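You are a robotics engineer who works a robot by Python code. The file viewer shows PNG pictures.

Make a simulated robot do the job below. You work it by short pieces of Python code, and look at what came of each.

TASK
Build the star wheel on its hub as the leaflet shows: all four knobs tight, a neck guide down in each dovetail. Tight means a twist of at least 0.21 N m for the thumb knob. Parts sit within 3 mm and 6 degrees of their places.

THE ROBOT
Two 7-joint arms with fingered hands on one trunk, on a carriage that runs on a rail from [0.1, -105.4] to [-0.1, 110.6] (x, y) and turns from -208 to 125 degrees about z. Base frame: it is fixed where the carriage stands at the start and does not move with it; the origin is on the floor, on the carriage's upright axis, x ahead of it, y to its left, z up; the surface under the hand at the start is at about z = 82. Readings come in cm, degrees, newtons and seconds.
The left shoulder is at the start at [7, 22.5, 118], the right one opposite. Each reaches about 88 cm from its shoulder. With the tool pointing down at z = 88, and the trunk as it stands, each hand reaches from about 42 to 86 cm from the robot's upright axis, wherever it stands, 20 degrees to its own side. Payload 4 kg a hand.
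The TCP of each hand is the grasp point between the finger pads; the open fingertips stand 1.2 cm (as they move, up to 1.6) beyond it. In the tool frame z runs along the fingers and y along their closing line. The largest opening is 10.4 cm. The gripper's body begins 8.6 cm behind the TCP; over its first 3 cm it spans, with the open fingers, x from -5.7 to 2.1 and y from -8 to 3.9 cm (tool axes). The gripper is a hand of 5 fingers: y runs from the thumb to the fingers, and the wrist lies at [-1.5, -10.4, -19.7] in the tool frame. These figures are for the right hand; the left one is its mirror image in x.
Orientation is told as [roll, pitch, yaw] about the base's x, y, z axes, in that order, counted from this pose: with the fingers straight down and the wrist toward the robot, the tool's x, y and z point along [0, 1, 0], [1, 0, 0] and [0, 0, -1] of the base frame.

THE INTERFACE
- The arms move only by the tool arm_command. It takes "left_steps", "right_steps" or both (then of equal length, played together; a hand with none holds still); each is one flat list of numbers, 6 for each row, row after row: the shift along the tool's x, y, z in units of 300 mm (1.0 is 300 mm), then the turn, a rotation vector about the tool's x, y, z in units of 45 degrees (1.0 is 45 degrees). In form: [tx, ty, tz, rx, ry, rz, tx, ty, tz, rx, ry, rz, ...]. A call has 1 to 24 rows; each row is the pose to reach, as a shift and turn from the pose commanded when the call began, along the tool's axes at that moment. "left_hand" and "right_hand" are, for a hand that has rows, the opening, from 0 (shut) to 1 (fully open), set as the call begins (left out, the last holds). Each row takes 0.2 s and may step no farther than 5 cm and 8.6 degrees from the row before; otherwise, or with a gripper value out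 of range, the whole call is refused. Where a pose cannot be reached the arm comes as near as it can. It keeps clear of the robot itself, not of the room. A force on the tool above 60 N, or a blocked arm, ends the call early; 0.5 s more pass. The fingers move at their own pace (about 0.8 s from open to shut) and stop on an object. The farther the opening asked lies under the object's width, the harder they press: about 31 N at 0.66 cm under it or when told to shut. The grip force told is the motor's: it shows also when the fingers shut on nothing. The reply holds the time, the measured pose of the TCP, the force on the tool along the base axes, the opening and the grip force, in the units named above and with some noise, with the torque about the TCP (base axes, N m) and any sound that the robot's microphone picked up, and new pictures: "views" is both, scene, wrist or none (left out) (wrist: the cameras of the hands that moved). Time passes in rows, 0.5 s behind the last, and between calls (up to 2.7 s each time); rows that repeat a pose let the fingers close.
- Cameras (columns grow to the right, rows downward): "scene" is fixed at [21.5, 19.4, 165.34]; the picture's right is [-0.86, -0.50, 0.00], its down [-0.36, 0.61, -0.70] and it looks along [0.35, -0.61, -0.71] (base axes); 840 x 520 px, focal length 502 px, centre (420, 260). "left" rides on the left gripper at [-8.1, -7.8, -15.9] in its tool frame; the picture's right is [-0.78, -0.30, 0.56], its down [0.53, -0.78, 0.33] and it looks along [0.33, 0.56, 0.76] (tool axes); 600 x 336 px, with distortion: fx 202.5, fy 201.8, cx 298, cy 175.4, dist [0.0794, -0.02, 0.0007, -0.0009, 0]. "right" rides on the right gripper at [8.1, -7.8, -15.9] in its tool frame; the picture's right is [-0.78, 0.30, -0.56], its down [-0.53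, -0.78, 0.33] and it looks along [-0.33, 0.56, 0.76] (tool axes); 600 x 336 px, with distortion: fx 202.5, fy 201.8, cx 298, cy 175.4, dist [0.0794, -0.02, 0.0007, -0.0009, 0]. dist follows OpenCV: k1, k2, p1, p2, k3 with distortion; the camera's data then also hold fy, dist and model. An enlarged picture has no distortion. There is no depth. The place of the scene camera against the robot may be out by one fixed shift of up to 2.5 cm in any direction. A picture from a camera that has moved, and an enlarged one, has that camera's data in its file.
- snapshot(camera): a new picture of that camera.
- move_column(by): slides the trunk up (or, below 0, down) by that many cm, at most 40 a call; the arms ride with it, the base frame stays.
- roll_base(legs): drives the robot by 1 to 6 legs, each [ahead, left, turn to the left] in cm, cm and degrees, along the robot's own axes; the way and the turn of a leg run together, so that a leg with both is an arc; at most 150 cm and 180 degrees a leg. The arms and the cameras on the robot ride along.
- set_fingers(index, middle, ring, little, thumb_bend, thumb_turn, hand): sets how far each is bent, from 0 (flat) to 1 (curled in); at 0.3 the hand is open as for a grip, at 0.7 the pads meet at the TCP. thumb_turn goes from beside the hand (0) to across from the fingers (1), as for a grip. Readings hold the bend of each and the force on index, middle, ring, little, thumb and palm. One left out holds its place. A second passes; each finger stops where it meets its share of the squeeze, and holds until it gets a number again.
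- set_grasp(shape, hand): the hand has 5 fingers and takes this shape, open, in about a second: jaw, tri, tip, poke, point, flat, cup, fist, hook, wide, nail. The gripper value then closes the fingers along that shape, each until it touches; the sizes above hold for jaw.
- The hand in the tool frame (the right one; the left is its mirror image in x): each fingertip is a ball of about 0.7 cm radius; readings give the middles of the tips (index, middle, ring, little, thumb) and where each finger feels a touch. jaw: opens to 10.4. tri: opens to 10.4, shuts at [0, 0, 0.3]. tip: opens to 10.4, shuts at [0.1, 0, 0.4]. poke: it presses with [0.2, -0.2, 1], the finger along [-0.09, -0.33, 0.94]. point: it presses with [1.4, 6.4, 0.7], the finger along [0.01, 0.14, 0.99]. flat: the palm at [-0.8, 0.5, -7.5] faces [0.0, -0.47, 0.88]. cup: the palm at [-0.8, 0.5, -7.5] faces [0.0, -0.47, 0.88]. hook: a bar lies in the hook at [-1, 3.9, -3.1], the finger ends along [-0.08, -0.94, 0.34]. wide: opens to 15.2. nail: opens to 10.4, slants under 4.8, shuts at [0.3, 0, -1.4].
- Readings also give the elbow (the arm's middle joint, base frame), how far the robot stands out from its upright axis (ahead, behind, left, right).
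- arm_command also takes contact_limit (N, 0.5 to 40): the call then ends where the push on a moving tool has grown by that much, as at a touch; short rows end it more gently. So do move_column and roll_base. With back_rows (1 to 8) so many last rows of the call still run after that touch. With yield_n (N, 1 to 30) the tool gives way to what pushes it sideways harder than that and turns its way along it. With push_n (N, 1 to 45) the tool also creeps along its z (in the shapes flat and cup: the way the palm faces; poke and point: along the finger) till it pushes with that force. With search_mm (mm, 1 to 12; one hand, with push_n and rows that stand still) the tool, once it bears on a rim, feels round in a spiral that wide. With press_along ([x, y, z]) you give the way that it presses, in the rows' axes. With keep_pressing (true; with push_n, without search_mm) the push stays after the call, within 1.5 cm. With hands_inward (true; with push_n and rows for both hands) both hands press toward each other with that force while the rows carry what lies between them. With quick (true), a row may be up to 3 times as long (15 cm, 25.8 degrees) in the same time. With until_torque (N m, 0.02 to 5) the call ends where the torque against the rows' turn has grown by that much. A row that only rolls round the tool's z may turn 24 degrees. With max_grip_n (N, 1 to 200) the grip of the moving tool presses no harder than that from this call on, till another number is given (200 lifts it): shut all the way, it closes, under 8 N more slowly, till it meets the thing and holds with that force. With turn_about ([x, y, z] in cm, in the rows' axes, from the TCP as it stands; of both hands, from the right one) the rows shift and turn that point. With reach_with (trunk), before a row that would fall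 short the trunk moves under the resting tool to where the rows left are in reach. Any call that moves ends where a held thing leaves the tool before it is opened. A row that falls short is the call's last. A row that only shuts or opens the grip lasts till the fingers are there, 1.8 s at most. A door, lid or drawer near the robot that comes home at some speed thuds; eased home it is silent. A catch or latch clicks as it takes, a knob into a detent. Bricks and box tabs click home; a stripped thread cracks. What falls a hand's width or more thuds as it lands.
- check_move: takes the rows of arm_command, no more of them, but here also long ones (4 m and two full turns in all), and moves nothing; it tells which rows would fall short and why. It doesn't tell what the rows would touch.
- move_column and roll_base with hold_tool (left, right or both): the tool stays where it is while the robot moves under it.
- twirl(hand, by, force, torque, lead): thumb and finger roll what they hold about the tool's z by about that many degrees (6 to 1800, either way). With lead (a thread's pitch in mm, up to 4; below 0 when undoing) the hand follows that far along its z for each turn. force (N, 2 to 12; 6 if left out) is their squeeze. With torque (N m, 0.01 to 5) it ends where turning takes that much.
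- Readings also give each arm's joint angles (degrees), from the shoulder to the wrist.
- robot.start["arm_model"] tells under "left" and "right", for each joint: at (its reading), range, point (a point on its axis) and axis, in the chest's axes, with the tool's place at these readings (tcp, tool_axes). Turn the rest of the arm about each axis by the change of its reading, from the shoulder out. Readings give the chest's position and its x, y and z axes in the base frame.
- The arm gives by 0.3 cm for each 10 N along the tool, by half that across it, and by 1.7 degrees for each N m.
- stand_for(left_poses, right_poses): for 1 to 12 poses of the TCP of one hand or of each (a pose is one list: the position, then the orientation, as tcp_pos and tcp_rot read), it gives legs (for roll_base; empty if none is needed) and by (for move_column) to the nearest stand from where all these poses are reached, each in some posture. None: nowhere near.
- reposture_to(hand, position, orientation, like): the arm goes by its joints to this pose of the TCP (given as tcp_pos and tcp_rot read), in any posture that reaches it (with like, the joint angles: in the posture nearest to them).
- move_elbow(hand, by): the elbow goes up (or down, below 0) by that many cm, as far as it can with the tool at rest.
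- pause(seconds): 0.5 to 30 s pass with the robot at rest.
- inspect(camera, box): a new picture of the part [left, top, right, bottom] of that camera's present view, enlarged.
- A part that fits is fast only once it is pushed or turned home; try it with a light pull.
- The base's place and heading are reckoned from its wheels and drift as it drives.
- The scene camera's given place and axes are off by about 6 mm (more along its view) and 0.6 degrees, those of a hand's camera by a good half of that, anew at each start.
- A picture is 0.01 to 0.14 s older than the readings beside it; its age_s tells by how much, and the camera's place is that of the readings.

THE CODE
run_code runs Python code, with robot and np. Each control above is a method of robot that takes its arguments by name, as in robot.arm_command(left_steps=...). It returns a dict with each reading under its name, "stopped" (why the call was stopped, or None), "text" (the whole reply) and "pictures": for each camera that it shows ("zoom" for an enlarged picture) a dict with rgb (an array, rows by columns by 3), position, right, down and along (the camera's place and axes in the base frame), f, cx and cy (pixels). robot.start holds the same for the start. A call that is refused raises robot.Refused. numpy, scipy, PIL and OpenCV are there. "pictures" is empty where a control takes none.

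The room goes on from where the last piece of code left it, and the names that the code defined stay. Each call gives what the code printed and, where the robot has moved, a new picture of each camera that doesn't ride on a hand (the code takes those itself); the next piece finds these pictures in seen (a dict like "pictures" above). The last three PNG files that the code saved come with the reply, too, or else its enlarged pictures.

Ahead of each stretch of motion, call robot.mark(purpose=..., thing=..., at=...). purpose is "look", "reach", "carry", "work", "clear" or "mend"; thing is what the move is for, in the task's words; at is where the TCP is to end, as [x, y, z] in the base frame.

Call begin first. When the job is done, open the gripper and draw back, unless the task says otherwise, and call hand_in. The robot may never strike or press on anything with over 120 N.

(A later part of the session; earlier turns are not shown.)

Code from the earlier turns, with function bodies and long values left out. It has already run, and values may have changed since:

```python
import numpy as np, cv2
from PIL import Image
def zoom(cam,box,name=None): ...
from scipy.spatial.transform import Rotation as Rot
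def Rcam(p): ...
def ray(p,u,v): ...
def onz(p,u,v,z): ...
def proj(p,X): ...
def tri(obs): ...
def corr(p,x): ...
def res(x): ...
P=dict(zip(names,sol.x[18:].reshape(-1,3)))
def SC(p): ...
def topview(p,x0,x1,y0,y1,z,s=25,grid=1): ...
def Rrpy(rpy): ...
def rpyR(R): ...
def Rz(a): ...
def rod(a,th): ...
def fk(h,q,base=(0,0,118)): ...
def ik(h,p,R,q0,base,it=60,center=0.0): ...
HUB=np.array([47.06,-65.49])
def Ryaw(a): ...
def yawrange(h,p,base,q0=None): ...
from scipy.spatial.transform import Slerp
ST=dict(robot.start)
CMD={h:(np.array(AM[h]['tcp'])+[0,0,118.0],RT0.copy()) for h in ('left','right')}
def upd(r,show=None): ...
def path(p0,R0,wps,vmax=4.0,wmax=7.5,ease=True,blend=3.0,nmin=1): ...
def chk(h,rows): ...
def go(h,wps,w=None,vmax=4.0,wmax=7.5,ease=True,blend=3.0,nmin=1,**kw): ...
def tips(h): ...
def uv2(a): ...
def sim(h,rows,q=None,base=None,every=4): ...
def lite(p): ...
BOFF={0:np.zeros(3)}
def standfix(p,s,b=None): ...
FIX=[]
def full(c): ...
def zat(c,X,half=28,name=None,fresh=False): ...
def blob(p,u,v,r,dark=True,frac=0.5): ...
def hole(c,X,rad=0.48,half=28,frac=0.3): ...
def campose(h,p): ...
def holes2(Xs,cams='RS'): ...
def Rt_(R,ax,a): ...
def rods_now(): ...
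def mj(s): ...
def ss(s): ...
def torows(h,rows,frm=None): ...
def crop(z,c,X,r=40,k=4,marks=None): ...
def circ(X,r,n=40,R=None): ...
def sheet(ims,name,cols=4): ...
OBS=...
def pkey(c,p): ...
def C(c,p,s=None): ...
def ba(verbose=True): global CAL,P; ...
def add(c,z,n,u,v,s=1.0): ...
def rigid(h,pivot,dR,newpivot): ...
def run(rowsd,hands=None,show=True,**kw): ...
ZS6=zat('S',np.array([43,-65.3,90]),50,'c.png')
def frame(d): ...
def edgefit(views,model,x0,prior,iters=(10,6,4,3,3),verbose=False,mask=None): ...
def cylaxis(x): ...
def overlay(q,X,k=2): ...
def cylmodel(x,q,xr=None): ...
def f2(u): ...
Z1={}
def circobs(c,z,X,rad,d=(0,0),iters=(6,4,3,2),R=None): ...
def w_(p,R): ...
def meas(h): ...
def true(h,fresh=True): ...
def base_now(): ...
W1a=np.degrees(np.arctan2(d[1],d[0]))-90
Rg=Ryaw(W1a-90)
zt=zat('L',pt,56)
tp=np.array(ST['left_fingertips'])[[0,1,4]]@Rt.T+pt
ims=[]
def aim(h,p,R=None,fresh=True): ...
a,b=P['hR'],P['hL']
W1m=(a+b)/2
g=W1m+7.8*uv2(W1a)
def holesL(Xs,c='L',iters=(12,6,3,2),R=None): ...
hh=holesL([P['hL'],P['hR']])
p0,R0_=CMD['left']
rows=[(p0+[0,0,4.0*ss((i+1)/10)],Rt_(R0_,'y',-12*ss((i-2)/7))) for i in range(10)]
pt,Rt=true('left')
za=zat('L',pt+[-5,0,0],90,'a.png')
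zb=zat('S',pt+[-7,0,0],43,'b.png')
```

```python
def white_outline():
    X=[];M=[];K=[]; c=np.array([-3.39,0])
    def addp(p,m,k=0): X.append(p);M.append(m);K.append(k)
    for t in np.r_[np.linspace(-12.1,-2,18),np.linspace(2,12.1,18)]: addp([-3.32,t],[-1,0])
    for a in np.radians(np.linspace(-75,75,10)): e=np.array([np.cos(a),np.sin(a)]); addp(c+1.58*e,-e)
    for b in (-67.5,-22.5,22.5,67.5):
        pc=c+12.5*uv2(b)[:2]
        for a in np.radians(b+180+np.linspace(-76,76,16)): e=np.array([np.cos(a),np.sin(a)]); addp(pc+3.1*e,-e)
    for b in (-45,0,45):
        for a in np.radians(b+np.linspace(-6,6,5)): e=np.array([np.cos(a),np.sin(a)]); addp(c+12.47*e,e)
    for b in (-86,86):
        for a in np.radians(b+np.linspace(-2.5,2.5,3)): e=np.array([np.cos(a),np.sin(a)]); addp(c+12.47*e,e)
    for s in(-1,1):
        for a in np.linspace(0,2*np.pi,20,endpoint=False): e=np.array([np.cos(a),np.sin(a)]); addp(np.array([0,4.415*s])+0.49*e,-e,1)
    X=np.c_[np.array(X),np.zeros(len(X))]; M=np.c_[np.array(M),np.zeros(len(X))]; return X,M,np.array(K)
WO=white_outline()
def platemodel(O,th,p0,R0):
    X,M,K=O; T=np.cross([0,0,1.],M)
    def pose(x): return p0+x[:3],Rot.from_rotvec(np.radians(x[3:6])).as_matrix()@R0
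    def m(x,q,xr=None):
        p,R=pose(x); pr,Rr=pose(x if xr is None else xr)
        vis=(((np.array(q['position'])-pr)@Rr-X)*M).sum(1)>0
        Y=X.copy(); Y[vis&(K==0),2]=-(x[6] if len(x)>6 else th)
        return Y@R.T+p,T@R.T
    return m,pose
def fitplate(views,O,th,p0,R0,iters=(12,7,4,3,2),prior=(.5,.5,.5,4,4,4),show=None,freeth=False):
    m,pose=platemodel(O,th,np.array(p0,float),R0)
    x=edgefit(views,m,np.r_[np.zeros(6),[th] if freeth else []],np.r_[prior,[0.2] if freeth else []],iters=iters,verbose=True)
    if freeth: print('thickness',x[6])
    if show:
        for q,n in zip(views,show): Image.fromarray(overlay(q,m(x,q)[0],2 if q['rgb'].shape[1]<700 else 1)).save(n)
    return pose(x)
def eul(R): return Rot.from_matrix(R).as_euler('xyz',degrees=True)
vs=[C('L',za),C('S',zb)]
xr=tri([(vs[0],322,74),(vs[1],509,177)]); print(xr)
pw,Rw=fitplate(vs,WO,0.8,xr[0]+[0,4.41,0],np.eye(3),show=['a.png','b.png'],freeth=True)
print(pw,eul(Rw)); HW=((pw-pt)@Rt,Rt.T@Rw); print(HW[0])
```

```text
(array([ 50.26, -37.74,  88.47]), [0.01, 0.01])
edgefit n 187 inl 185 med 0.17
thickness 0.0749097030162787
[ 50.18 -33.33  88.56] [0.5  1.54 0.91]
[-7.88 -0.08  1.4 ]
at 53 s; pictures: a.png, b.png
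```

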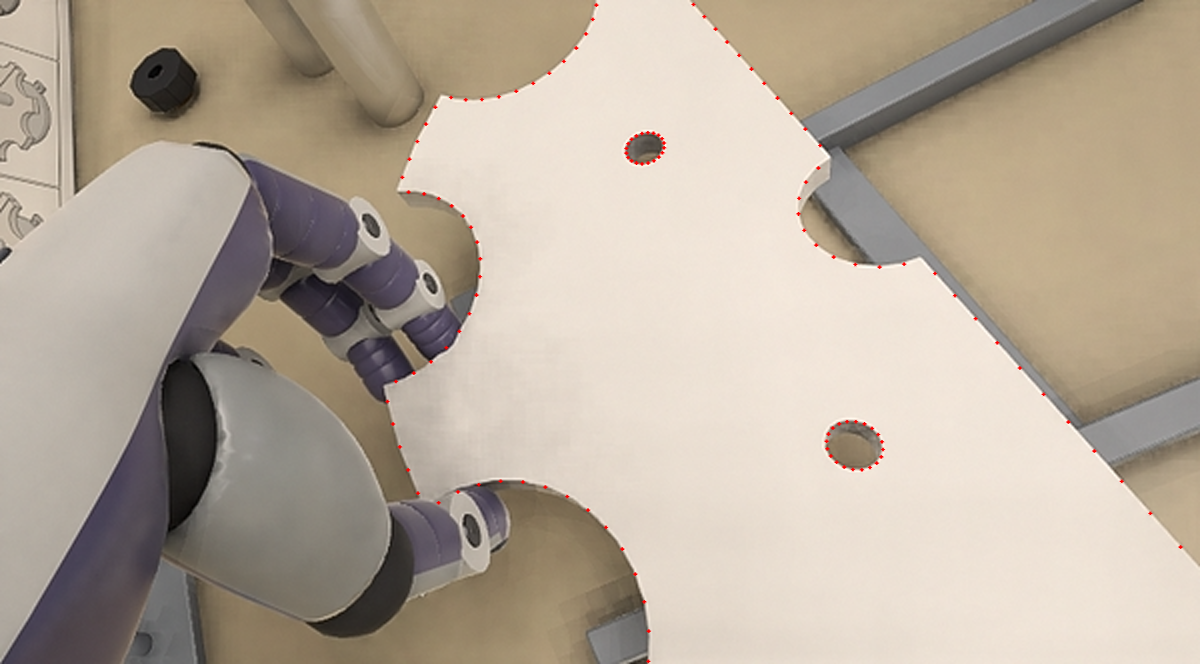

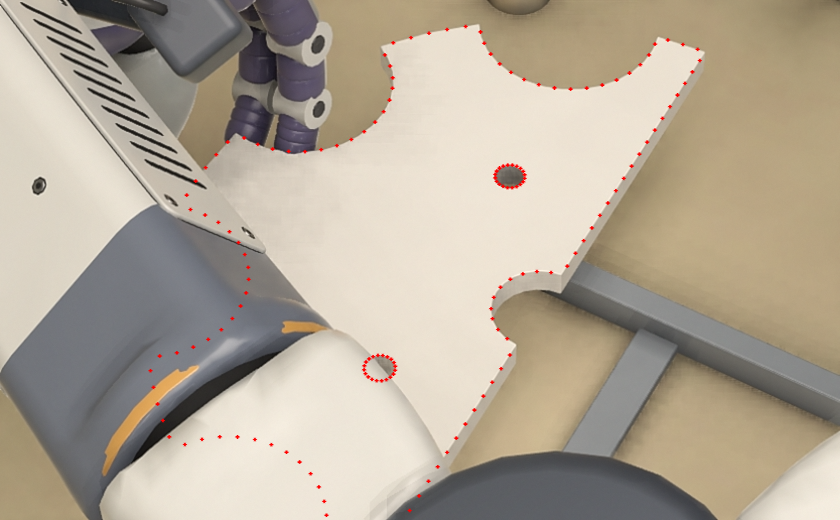

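```python
def place(h,H,pw,Rw,fresh=True):
    "commanded tool pose that puts the held part (H = pose in tool) at pw,Rw"
    R=Rw@H[1].T; return aim(h,np.array(pw)-R@H[0],R,fresh)
RODS=np.array([P['rod%d'%i] for i in(1,2,3,4)]); print(RODS)
FARM=(RODS[0]+RODS[3])/2; d=RODS[0]-RODS[3]; HA=np.degrees(np.arctan2(d[1],d[0]))-90; print(FARM,HA)
pend,Rend=place('left',HW,FARM+[0,0,2.5],Rz(HA)); print(pend,rpyR(Rend))
p0,R0_=CMD['left']; n=20; rows=[]; sl=Slerp([0,1],Rot.from_matrix([R0_,Rend]))
for i in range(n):
    s=(i+1)/n; p=p0+(pend-p0)*ss((s-0.15)/0.85); p[2]=p0[2]+(pend[2]-p0[2])*ss(s/0.55); rows.append((p,sl(s).as_matrix()))
print(np.array([p for p,R in rows])[::2])
r=run({'left':rows})
print(ST['left_fingertips'],ST['left_touch'])
pt,Rt=true('left'); print(pt,rpyR(Rt))
za=zat('L',pt+[-8,0,0],80,'a.png'); zb=zat('S',FARM+[0,0,1],43,'b.png')
Image.fromarray(full('R')['rgb']).resize((1200,672),Image.LANCZOS).save("c.png")
```

```text
[[ 50.43 -60.94  99.29]
 [ 43.64 -60.95  99.32]
 [ 43.65 -69.75  99.32]
 [ 50.44 -69.78  99.28]]
[ 50.44 -65.36  99.29] 0.040736692407151054
[ 58.43 -65.34 101.6 ] [-10.86  -0.11 -90.67]
[[ 58.17 -33.19  88.46]
 [ 58.17 -33.19  90.61]
 [ 58.18 -34.42  93.96]
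 [ 58.21 -37.69  97.56]
 [ 58.25 -42.37 100.43]
 [ 58.29 -47.84 101.6 ]
 [ 58.34 -53.47 101.6 ]
 [ 58.38 -58.63 101.6 ]
 [ 58.41 -62.69 101.6 ]
 [ 58.43 -65.01 101.6 ]]
t=57.6 stop=None left: pos [58.7, -65.48, 101.66] rot [-10.8, 0.0, -90.6] F [0.2, 0.2, -1.6] T [0.0, -0.11, -0.03] w 2.44 g 31.0 ff [15.0, 16.2, 0.1, 0.1, 31.0, 0.0]
   q [80.0, 21.9, -66.8, 70.2, 102.2, -78.2, -29.4] elbow [45.25, -30.11, 113.23] chest [-0.0, -54.31, 117.97]
  EXTRA: ["left joints allow a turn about the tool's z of: [50.0, -180.0]"]
[[-0.91, 2.18, 0.36], [0.9, 1.98, 0.33], [2.47, -0.44, -6.58], [3.7, -0.6, -7.13], [0.02, -2.48, 0.27]] [[-0.89, 1.75, 0.47], [0.85, 1.62, 0.38], None, None, [0.03, -2.02, 0.27]]
[ 58.52 -65.6  101.74] [-10.71  -0.08 -90.56]
at 58 s; pictures: scene, a.png, b.png, c.png
```

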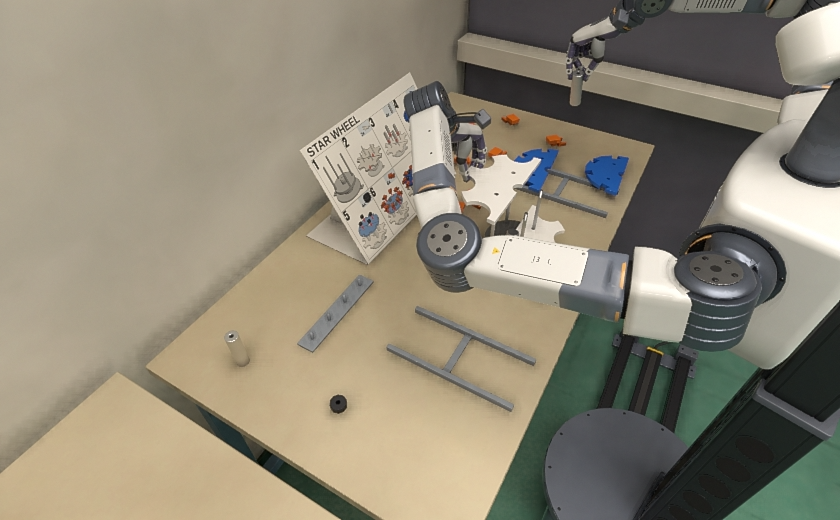

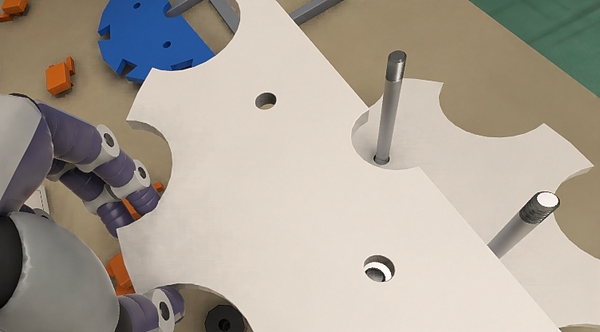

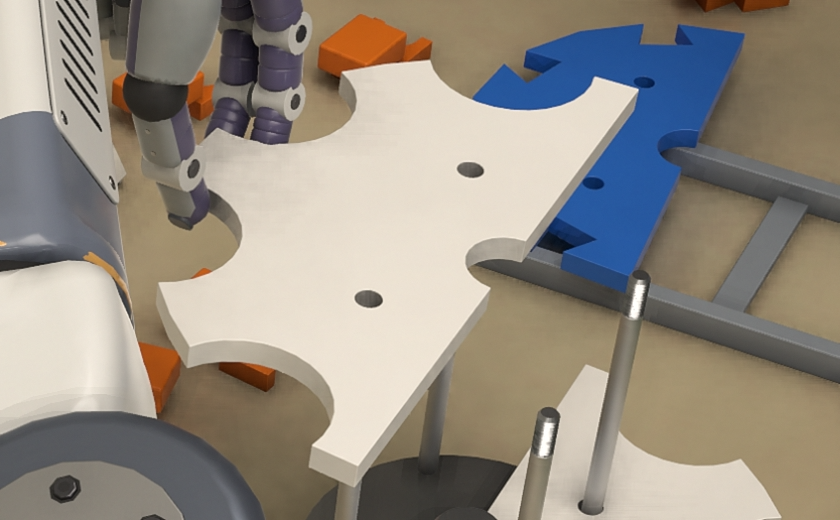

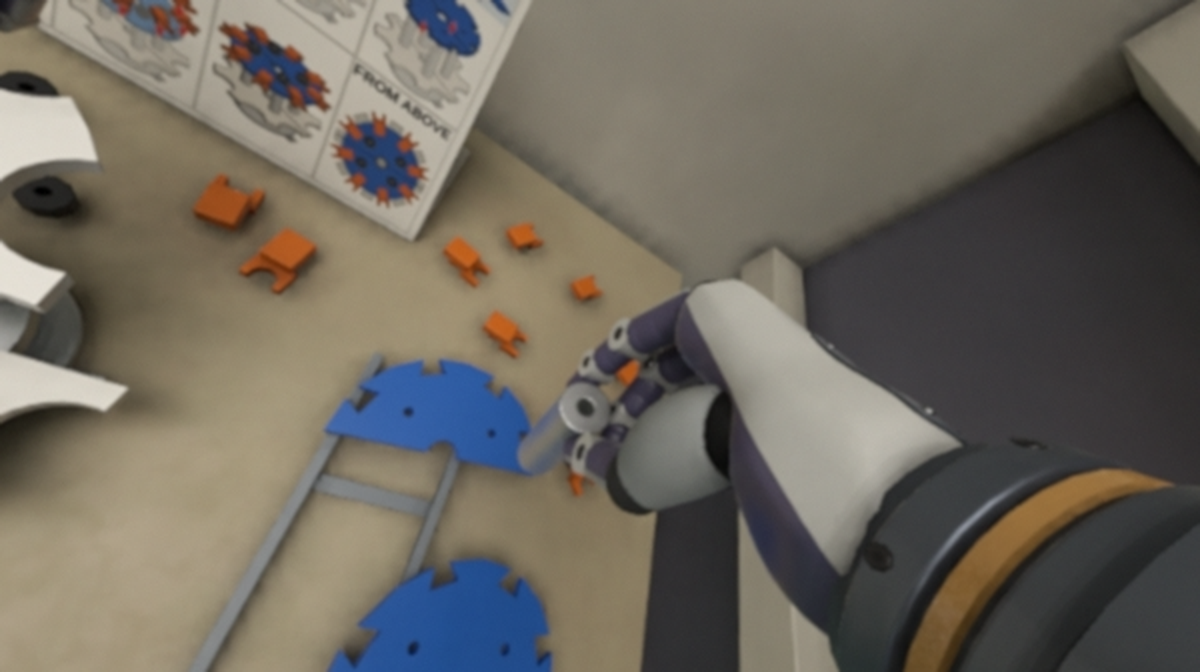

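```python
ims=[]
for i in (1,2):
    z=zat('L',RODS[i]); uv,Xn,rr=circobs('L',z,RODS[i],0.3,iters=(8,5,3,2)); Z1['rod',i]=(z,uv); ims.append(crop(z,'L',RODS[i],53,3,marks=[circ(Xn,rr),RODS[i][None]])); print(i,Xn-RODS[i],rr)
sheet(ims,'c.png',2)
vs=[C('L',za),C('S',zb)]
pw,Rw=fitplate(vs,WO,0.0,pt+Rt@HW[0],Rt@HW[1],show=['a.png','b.png'])
print(pw,eul(Rw),'err',pw-FARM); HW=((pw-pt)@Rt,Rt.T@Rw); print(HW[0])
```

```text
1 [ 0.1  -0.13  0.11] 0.27715136013320807
2 [ 0.19 -0.03  0.07] 0.3872137596504885
edgefit n 206 inl 202 med 0.38
[ 50.53 -65.36 101.46] [ 0.03 -1.77 -0.65] err [ 0.09 -0.    2.17]
[-7.8  -0.16  1.76]
at 58 s; pictures: c.png, a.png, b.png
```

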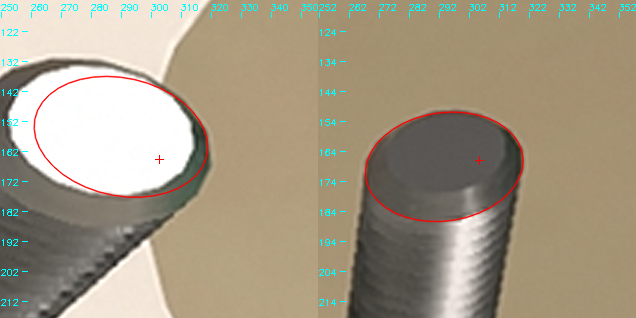

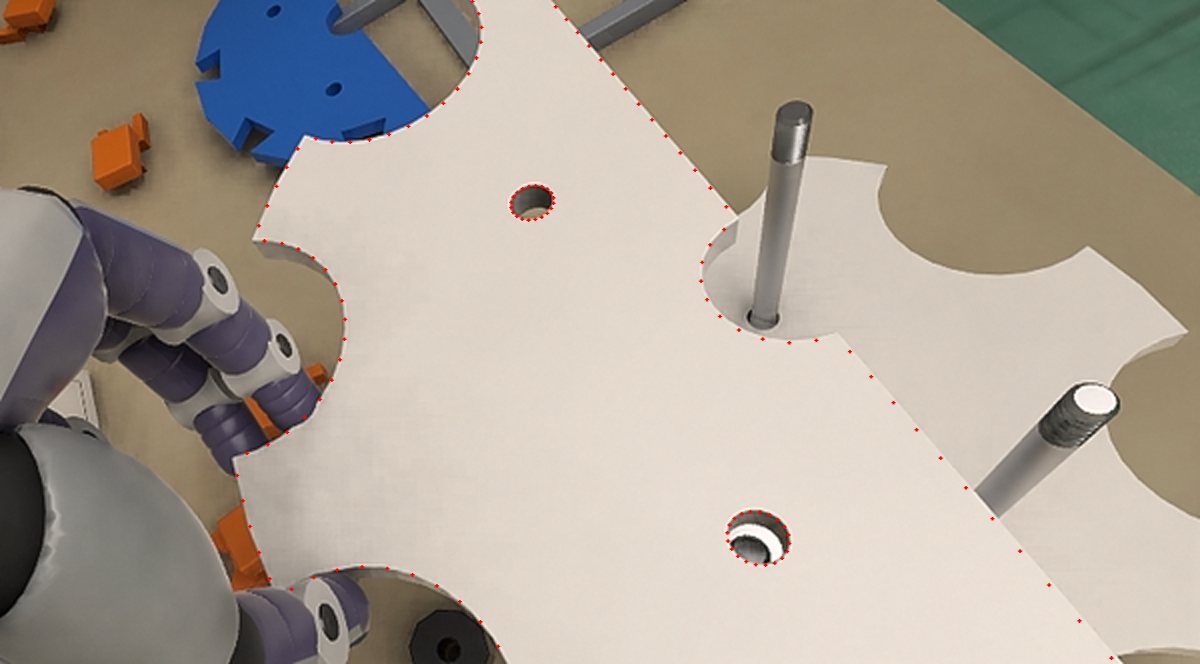

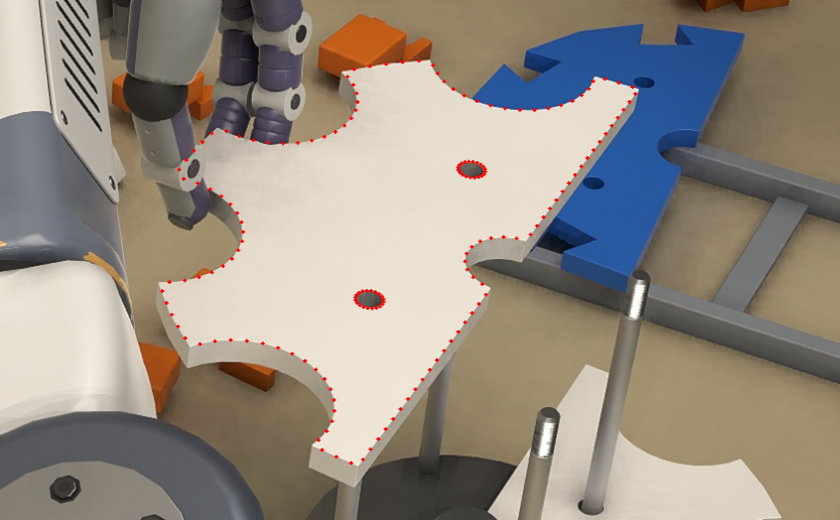

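```python
add('L',Z1['rod',1][0],'rod2',283.7,155.3,0.7); add('L',Z1['rod',2][0],'rod3',294.7,164.3,0.7)
for n in ('b1hF','kC'):
    z=zat('L',P[n]); uv,Xn,rr=circobs('L',z,P[n],0.47 if n[0]=='b' else 0.43,iters=(8,5,3,2)); print(n,Xn-P[n],rr); Z1[n]=(z,uv,Xn,rr)
sheet([crop(Z1[n][0],'L',P[n],53,3,marks=[circ(Z1[n][2],Z1[n][3])]) for n in('b1hF','kC')],'c.png',2)
ba()
RODS=np.array([P['rod%d'%i] for i in(1,2,3,4)]); print(RODS)
FARM=(RODS[0]+RODS[3])/2
vs=[C('L',za),C('S',zb)]; pt,Rt=true('left')
pw,Rw=fitplate(vs,WO,0.0,pt+Rt@HW[0],Rt@HW[1],iters=(6,4,3,2))
print(pw,eul(Rw),'err',pw-FARM); HW=((pw-pt)@Rt,Rt.T@Rw); print(HW[0])
```

```text
b1hF [ 0.09 -0.03  0.04] 0.4717955931279267
kC [-0.   -0.19  0.13] 0.4810253771356396
{'L': array([-0.18, -0.1 , -0.05, -0.18,  0.15, -0.11]), 'R': array([-0.06, -0.16, -0.84, -0.07,  0.22, -0.12]), 'S': array([-0.32, -1.42, -0.63, -0.29, -0.3 ,  0.23])} {0: array([0., 0., 0.]), 1: array([-0.04,  0.02,  0.  ])} rms 0.42
  pose [ 40.67 -90.66 127.93] [-0.02 -0.01  0.    0.01 -0.   -0.01]
  pose [ 50.08 -25.56 105.28] [-0.03 -0.03  0.08 -0.   -0.02 -0.02]
  pose [ 53.67 -57.63 118.82] [ 0.04  0.04 -0.07 -0.    0.03  0.01]
[[ 50.43 -60.96  99.29]
 [ 43.64 -61.    99.3 ]
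 [ 43.65 -69.78  99.3 ]
 [ 50.44 -69.8   99.28]]
edgefit n 238 inl 236 med 0.23
[ 50.47 -65.19 101.6 ] [ 0.18 -1.73 -0.59] err [0.03 0.19 2.31]
[-7.91 -0.32  1.63]
at 58 s; pictures: c.png
```

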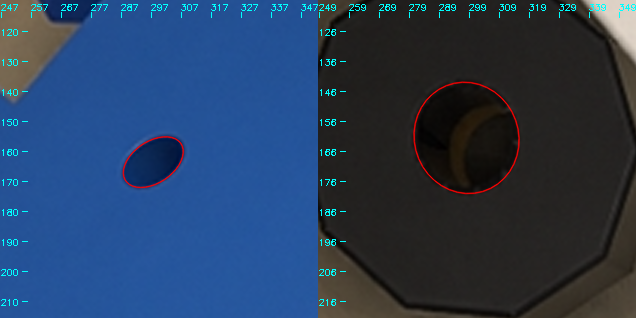

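```python
pa,Ra=place('left',HW,FARM+[0,0,1.25],Rz(HA)); print(pa,rpyR(Ra),CMD['left'][0])
rows=path(*CMD['left'],[(pa,Ra)],vmax=1.0,wmax=2)+[(pa-[0,0,d],Ra) for d in (0.2,0.45,0.7,1.0,1.3,1.7,2.0)]
r=run({'left':rows},contact_limit=3.5)
print(ST['left_fingertips'],ST['left_touch'])
pt,Rt=true('left'); print(pt,rpyR(Rt))
za=zat('L',pt+[-8,0,0],80,'a.png'); zb=zat('S',FARM+[0,0,0],43,'b.png')
```

```text
[ 58.4  -65.44 100.29] [-12.6   -0.29 -90.04] [ 58.43 -65.34 101.6 ]
t=60.3 stop=None left: pos [58.62, -65.46, 98.3] rot [-12.2, -0.5, -90.2] F [-0.4, 1.5, -1.5] T [0.07, -0.12, -0.05] w 2.46 g 30.9 ff [15.8, 14.9, 0.0, 0.0, 31.4, 0.2]
   q [77.6, 22.0, -68.5, 69.3, 102.9, -75.6, -31.1] elbow [44.84, -30.01, 111.38] chest [0.15, -54.3, 117.84]
  EXTRA: ["left joints allow a turn about the tool's z of: [50.0, -180.0]"]
[[-0.85, 2.19, 0.45], [1.03, 2.04, 0.38], [2.47, -0.44, -6.58], [3.7, -0.6, -7.13], [0.02, -2.48, 0.27]] [[-0.88, 1.73, 0.42], [0.88, 1.63, 0.38], None, None, [-0.04, -2.09, 0.33]]
[ 58.44 -65.62  98.49] [-12.15  -0.65 -90.18]
at 60 s; pictures: scene, a.png, b.png
```

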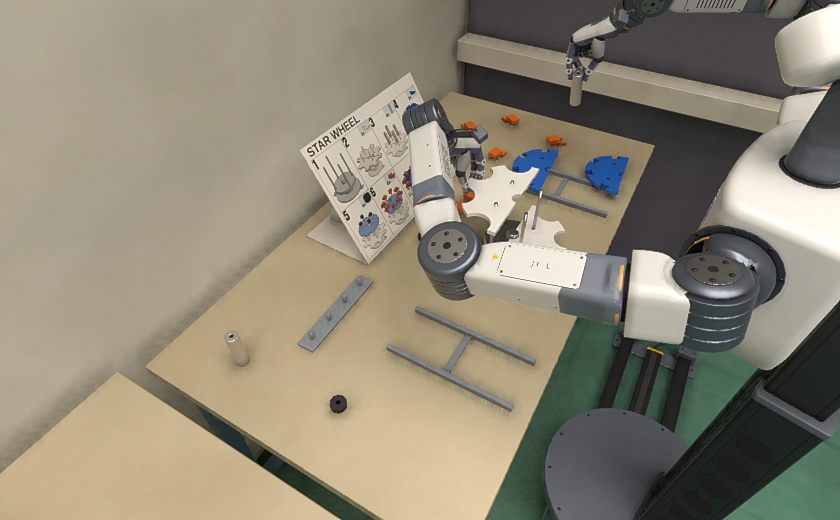

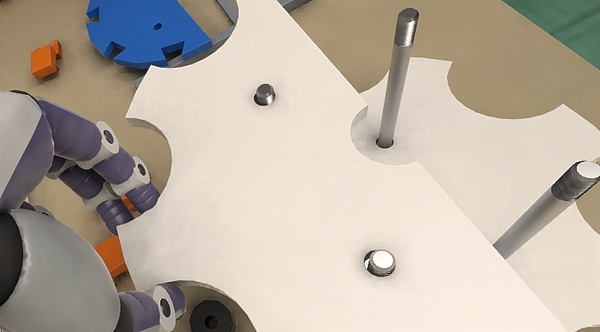

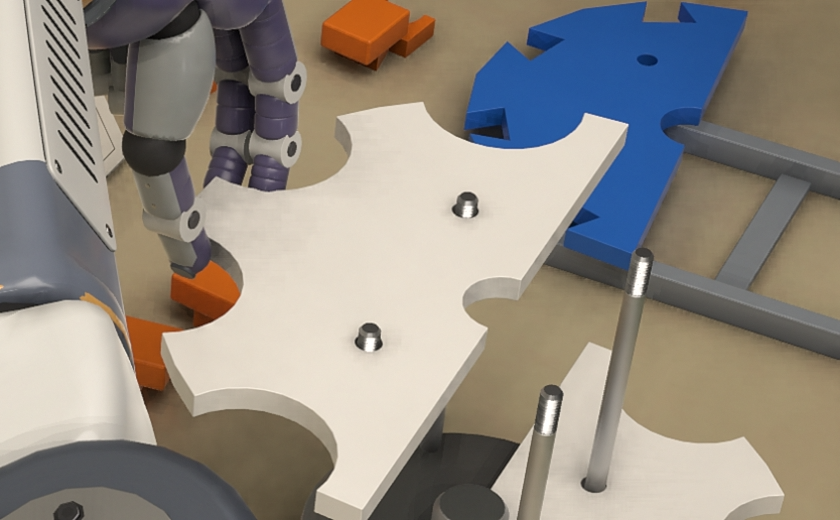

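```python
NEARM=(RODS[1]+RODS[2])/2
pn,Rn=fitplate([C('S',ZS6),C('L',za)],WO,0.0,np.r_[NEARM[:2],87.8],Rz(180),iters=(10,6,3,2)); print(pn,eul(Rn),pn-NEARM)
pw,Rw=fitplate([C('L',za),C('S',zb)],WO,0.0,pt+Rt@HW[0],Rt@HW[1],iters=(8,4,3,2)); print(pw,eul(Rw),pw-FARM)
dz=pw[2]-pn[2]; pa,Ra=CMD['left']; pa=pa+[0.05,0.07,0]
r=go('left',[(pa-[0,0,1],Ra),(pa-[0,0,dz],Ra)],vmax=1.6,contact_limit=8)
print(ST['left_fingertips'],ST['left_touch'])
pt,Rt=true('left'); print(pt,rpyR(Rt))
za=zat('L',pt+[-9,0,0],90,'a.png'); zb=zat('S',np.r_[HUB,90],50,'b.png')
```

```text
edgefit n 181 inl 181 med 0.35
[ 43.68 -65.31  88.1 ] [  0.17   0.25 179.97] [  0.04   0.08 -11.2 ]
edgefit n 212 inl 208 med 0.19
[ 50.42 -65.41  98.59] [-0.31 -0.12  0.31] [-0.02 -0.03 -0.69]
t=65.0 stop=None left: pos [58.52, -65.53, 88.0] rot [-12.4, -0.5, -90.0] F [2.3, 0.0, -0.7] T [-0.03, -0.03, 0.0] w 2.5 g 30.9 ff [16.7, 13.6, 0.0, 0.1, 30.8, 0.0]
   q [68.3, 21.0, -70.5, 65.7, 99.5, -68.5, -38.4] elbow [43.65, -30.12, 106.82] chest [0.01, -54.28, 118.1]
  EXTRA: ["left joints allow a turn about the tool's z of: [40.0, -180.0]"]
[[-0.93, 2.23, 0.44], [0.86, 2.19, 0.36], [2.47, -0.44, -6.58], [3.7, -0.6, -7.13], [0.02, -2.48, 0.27]] [[-0.91, 1.83, 0.43], [0.81, 1.67, 0.42], None, None, [-0.1, -2.01, 0.28]]
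[ 58.44 -65.6   87.97] [-12.24  -0.59 -90.07]
at 65 s; pictures: scene, a.png, b.png
```

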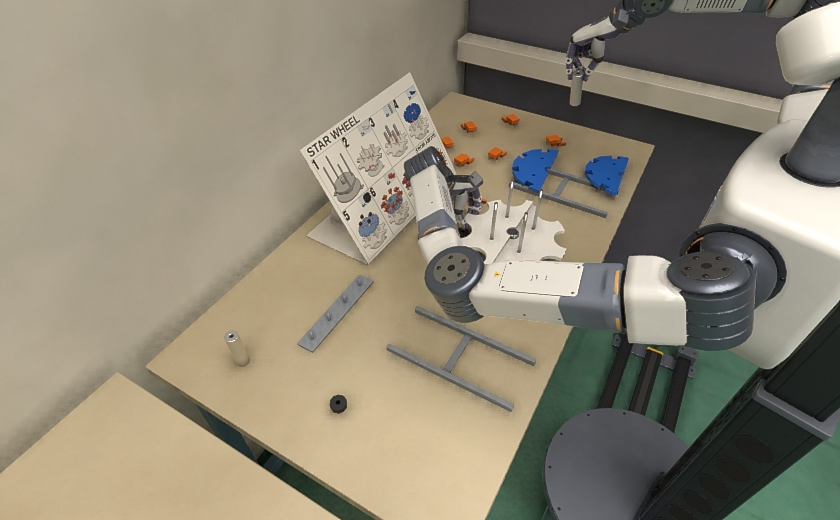

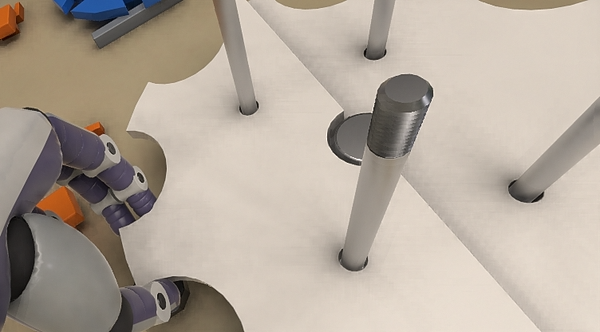

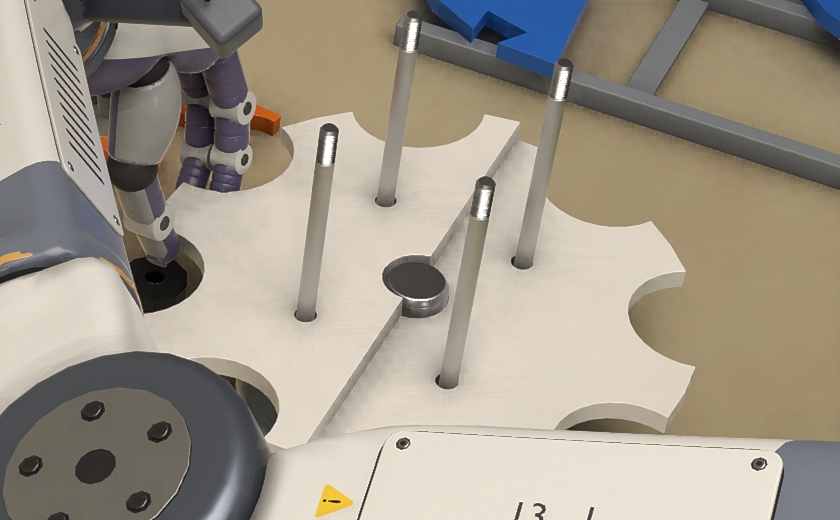

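```python
pw,Rw=fitplate([C('L',za),C('S',zb)],WO,0.0,np.r_[FARM[:2],88.6],Rot.from_euler('y',4,degrees=True).as_matrix(),iters=(10,6,3,2),show=['a.png','b.png']); print(pw,eul(Rw),pw-FARM)
print('edge top',pw+Rw@[-3.32,0,0],'edge bottom',pw+Rw@[-3.32,0,-0.8],'near edge',pn+Rn@[-3.32,0,0])
zc=zat('L',np.r_[47.05,-59,88.2],28,'c.png')
```

```text
edgefit n 195 inl 188 med 0.37
[ 50.43 -65.46  88.7 ] [-0.01  3.98  0.06] [ -0.    -0.08 -10.59]
edge top [ 47.12 -65.46  88.93] edge bottom [ 47.06 -65.46  88.13] near edge [ 47.   -65.31  88.12]
at 65 s; pictures: a.png, b.png, c.png
```

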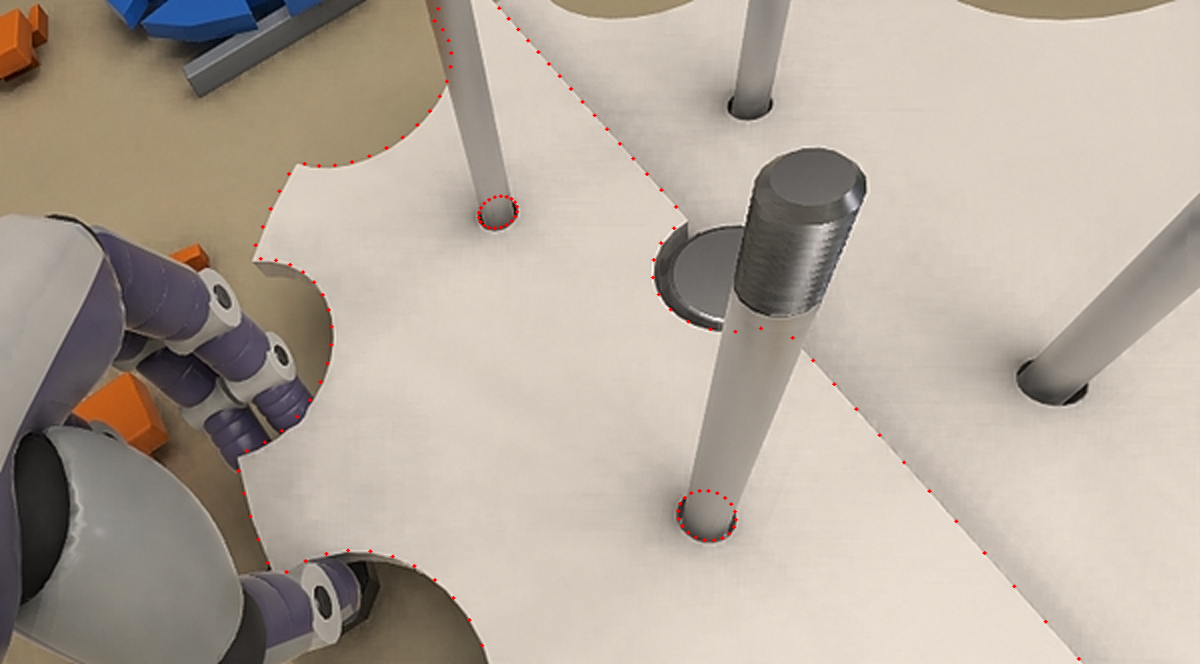

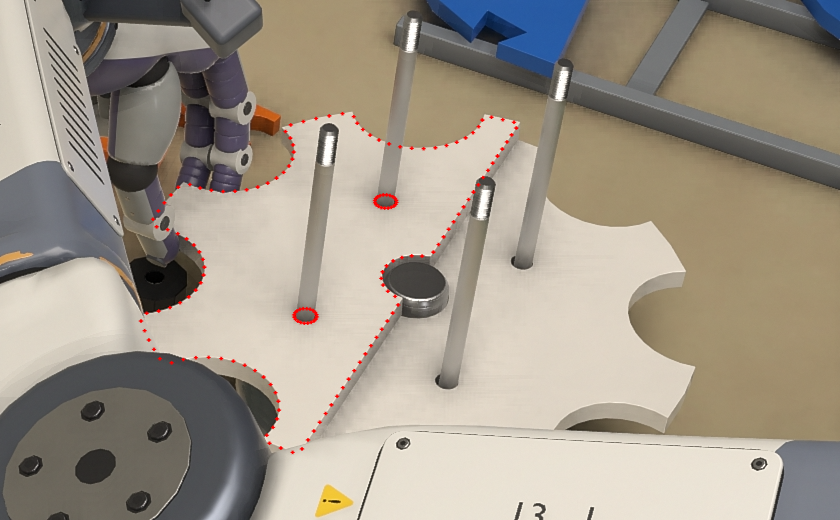

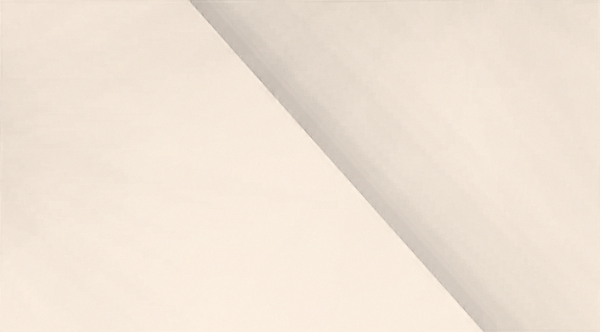

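```python
robot.mark(purpose="work",thing="far white star half",at=[58.6,-65.5,88.0])
p0,R0_=CMD['left']; p1=p0+[0.22,0,0.05]
rows=[(p0+[0.15,0,0.05],R0_),(p1,R0_)]+[(p1,Rt_(R0_,'y',a)) for a in(0.7,1.8,3.0,4.0,4.5)]
r=run({'left':rows},contact_limit=10)
pt,Rt=true('left'); print(pt,rpyR(Rt))
za=zat('L',pt+[-9,0,0],90,'a.png'); zb=zat('S',np.r_[HUB,90],50,'b.png')
pw,Rw=fitplate([C('L',za),C('S',zb)],WO,0.0,np.r_[FARM[:2],88.2],np.eye(3),iters=(10,6,3,2)); print(pw,eul(Rw),pw-FARM)
```

```text
t=66.8 stop=None left: pos [58.68, -65.47, 87.98] rot [-8.1, -0.2, -90.2] F [-3.1, 0.5, -0.6] T [-0.03, -0.04, 0.0] w 2.49 g 31.2 ff [16.4, 13.7, 0.0, 0.0, 30.1, 0.1]
   q [68.4, 22.4, -71.3, 69.7, 96.2, -65.9, -37.1] elbow [43.69, -29.56, 106.99] chest [-0.03, -54.27, 118.1]
  EXTRA: ["left joints allow a turn about the tool's z of: [50.0, -180.0]"]
[ 58.44 -65.58  88.09] [ -8.15  -0.46 -90.16]
edgefit n 201 inl 194 med 0.19
[ 50.42 -65.23  88.25] [-0.02 -0.47  0.06] [ -0.02   0.15 -11.03]
at 67 s; pictures: scene, a.png, b.png
```

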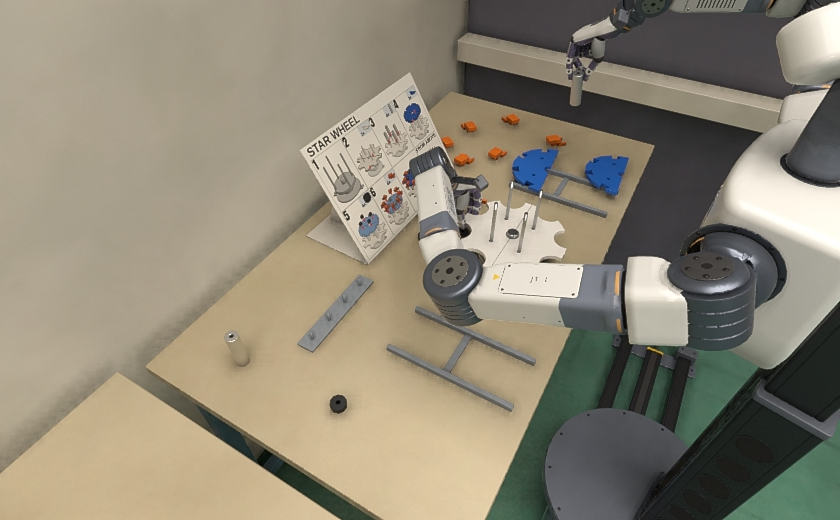

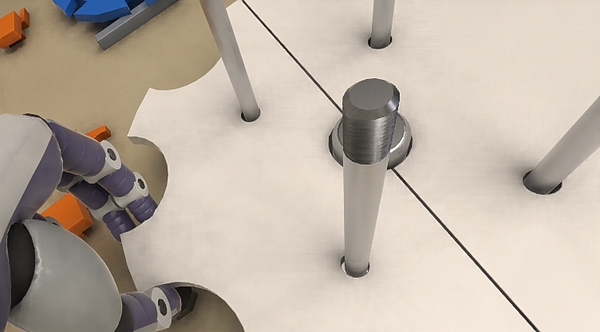

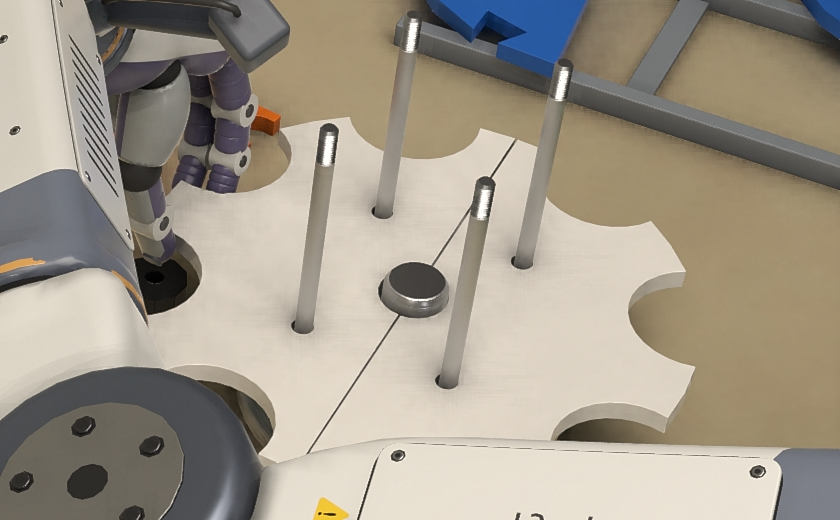

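```python
sA=P['spA'].copy(); RA=Ryaw(18)
p0,R0_=CMD['left']
rows=path(p0,R0_,[(p0+[1.0,0,6],R0_),(np.array([63,-54,98]),Ryaw(-70)),(sA+[0,0,5.5],RA)],vmax=4.4,blend=2.5)
print(len(rows),chk('left',rows+[(sA+[0,0,-1.2],RA)]))
```

```text
18 every row is in reach
left fingertips at the last pose, as now bent (base frame): [[83.2, -11.2, 88.9], [82.6, -9.5, 88.8], [79.7, -8.8, 95.9], [79.1, -7.7, 96.4], [78.5, -11.9, 89.0]]
at 67 s; pictures: scene
```

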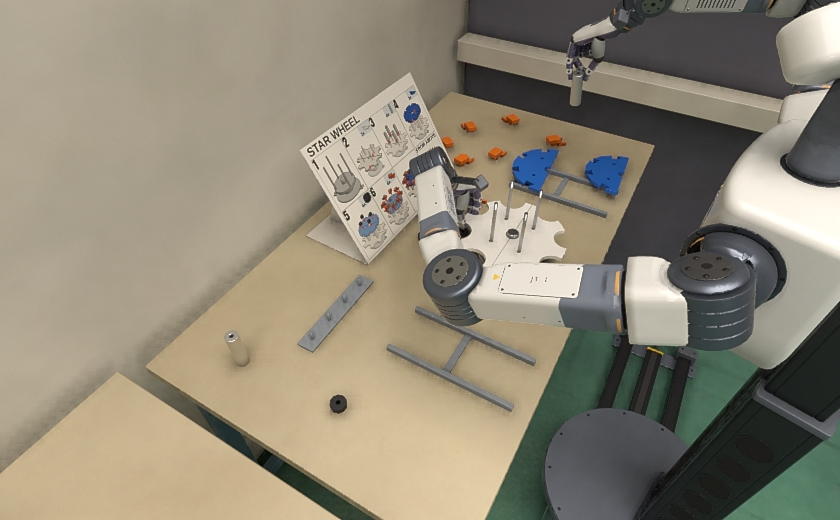

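```python
robot.mark(purpose="clear",thing="far white star half",at=[59.5,-65.5,94])
r=run({'left':[(p0,R0_)]},{'left':0.56},show=False)
robot.mark(purpose="reach",thing="spacer",at=[float(sA[0]),float(sA[1]),89.3])
r=run({'left':rows})
r=upd(robot.set_grasp(shape="tip",hand="left")); print(ST['left_fingertips'],ST['left_bend'])
pt,Rt=true('left'); print(pt,rpyR(Rt))
za=zat('L',sA+[0,0,-3],45); zb=zat('S',sA+[0,0,-3],43)
def fitcyl(views,T,d,show=None,iters=(12,8,5,3,2),prior=(.4,.4,.4,.1,.1)):
    x=edgefit(views,cylmodel,np.r_[T,-d[0]/d[2],-d[1]/d[2]],np.array(prior),iters=iters,verbose=True)
    if show:
        for q,n in zip(views,show): Image.fromarray(overlay(q,cylmodel(x,q)[0],2 if q['rgb'].shape[1]<700 else 1)).save(n)
    return x[:3],cylaxis(x)
T,d=fitcyl([C('L',za),C('S',zb)],sA,np.array([0,0,-1.]),show=['a.png','b.png']); print(T,d,sA)
zc=zat('S',np.r_[HUB,90],50,'c.png')
```

```text
EXTRA: ["left joints allow a turn about the tool's z of: [50.0, -180.0]"]
t=72.5 stop=None left: pos [80.91, -11.04, 96.18] rot [-0.5, 0.2, 18.0] F [0.2, 0.5, 0.1] T [-0.01, -0.01, 0.03] w 5.88 g 0.2 ff [0.0, 0.1, 0.1, 0.0, 0.0, 0.1]
   q [79.5, 53.1, -70.5, 44.9, 63.7, -59.0, 24.5] elbow [38.44, -13.02, 114.89] chest [0.0, -54.34, 117.82]
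  EXTRA: ["left joints allow a turn about the tool's z of: [30.0, -50.0]"]
[[-0.02, 5.79, 0.24], [0.88, -0.31, -4.28], [2.44, -0.71, -5.59], [3.52, -0.79, -6.21], [-0.01, -5.89, 0.18]] [0.31, 0.9, 0.95, 0.96, 0.34, 0.97]
[ 80.99 -10.99  96.16] [-0.19 -0.11 17.92]
edgefit n 117 inl 108 med 0.19
[ 80.8  -10.93  90.51] [-0. -0. -1.] [ 80.74 -10.92  90.41]
at 76 s; pictures: scene, a.png, b.png, c.png
```

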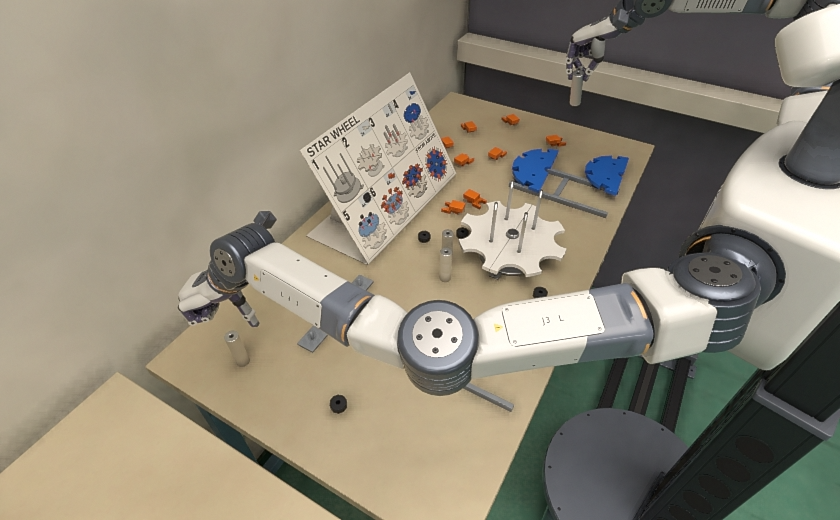

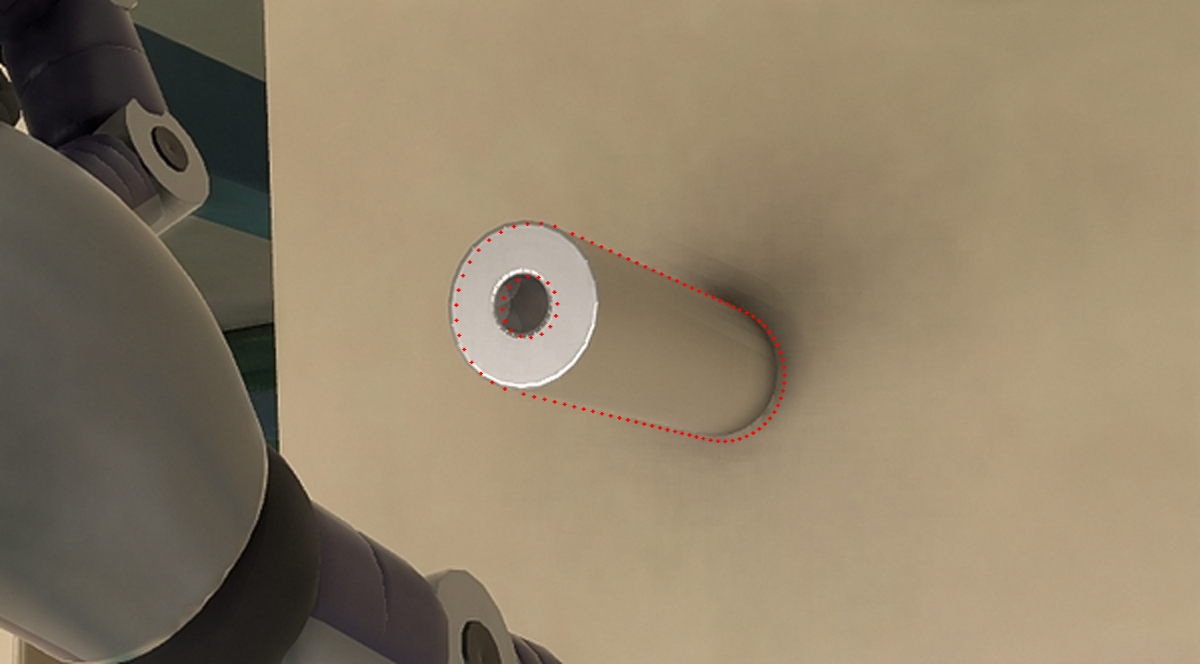

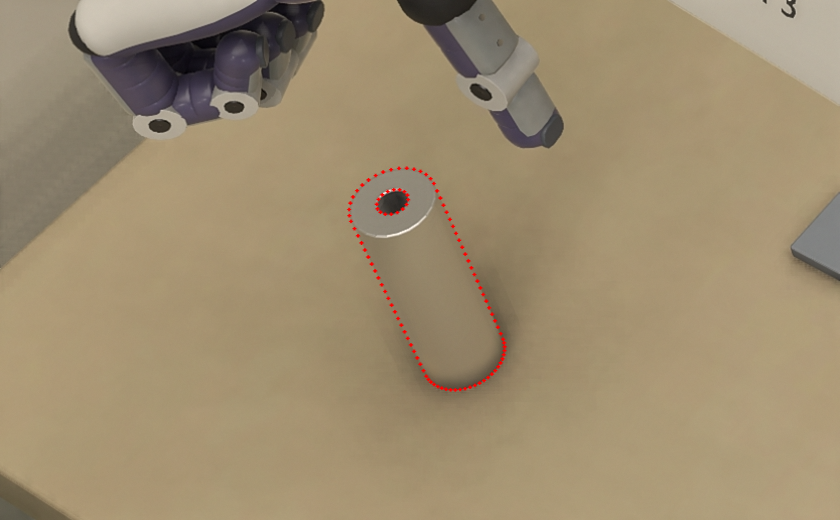

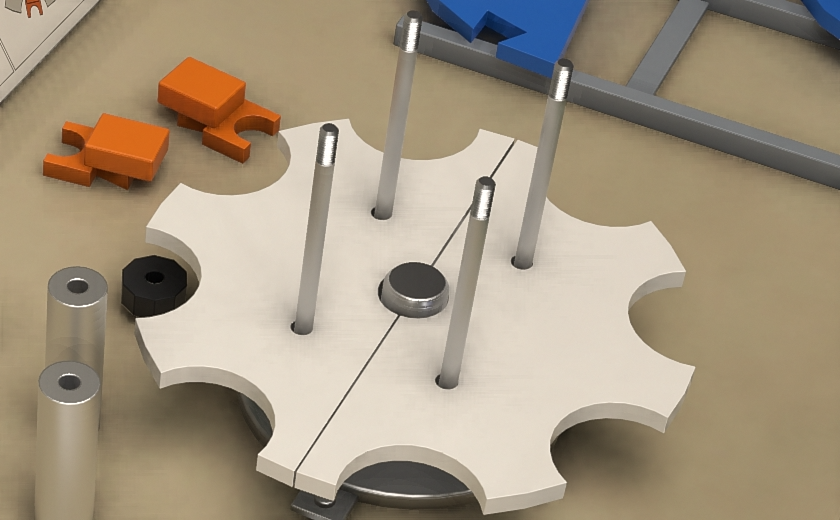

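```python
TA=onz(C('L',za),261.3,151.8,90.55); print(TA)
gp=(TA+T)/2; gp[2]=89.8
r=go('left',[aim('left',gp,RA)],w=0.45,vmax=2.2)
print(true('left')[0],ST['left_fingertips'])
r=run({'left':[CMD['left']]},{'left':0.0},max_grip_n=12)
print(ST['left_fingertips'],ST['left_touch'])
pt,Rt=true('left')
za=zat('L',sA+[0,0,-3],45); zb=zat('S',sA+[0,0,-3],43)
T,d=fitcyl([C('L',za),C('S',zb)],TA,np.array([0,0,-1.]),show=['a.png','b.png']); print(T,d,(T-pt)@Rt,d@Rt)
```

```text
[ 80.83 -10.87  90.55]
t=79.2 stop=None left: pos [80.82, -10.96, 89.7] rot [-0.2, 0.1, 17.9] F [0.2, 1.0, 0.4] T [0.02, -0.02, 0.01] w 4.6 g 0.0 ff [0.0, 0.0, 0.1, 0.1, 0.0, 0.1]
   q [72.7, 51.8, -69.7, 42.8, 63.4, -52.2, 25.4] elbow [38.29, -13.72, 111.97] chest [0.0, -54.33, 117.82]
  EXTRA: ["left joints allow a turn about the tool's z of: [30.0, -50.0]"]
[ 80.7  -11.08  89.7 ] [[-0.06, 2.98, 0.39], [0.93, -0.38, -4.72], [2.52, -0.75, -5.49], [3.57, -0.8, -6.11], [-0.01, -3.18, 0.4]]
t=81.2 stop=None left: pos [80.75, -11.01, 89.64] rot [0.2, 0.3, 17.9] F [0.4, 0.3, 0.2] T [0.0, 0.04, 0.03] w 1.88 g 11.6 ff [11.4, 0.0, 0.0, 0.0, 11.5, 0.0]
   q [72.8, 51.7, -69.9, 42.7, 63.0, -52.5, 25.4] elbow [38.53, -13.87, 111.9] chest [0.02, -54.32, 117.82]
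  EXTRA: ["left joints allow a turn about the tool's z of: [30.0, -50.0]"]
[[-0.09, 1.5, 0.33], [0.94, -0.26, -5.29], [2.5, -0.7, -6.07], [3.62, -0.73, -6.69], [0.04, -1.84, 0.26]] [[-0.16, 1.06, 0.35], None, None, None, [0.02, -1.35, 0.31]]
edgefit n 126 inl 124 med 0.23
[ 80.58 -10.95  90.57] [-0.   -0.02 -1.  ] [ 0.02 -0.17 -0.94] [-0.02 -0.    1.  ]
at 81 s; pictures: scene, a.png, b.png
```

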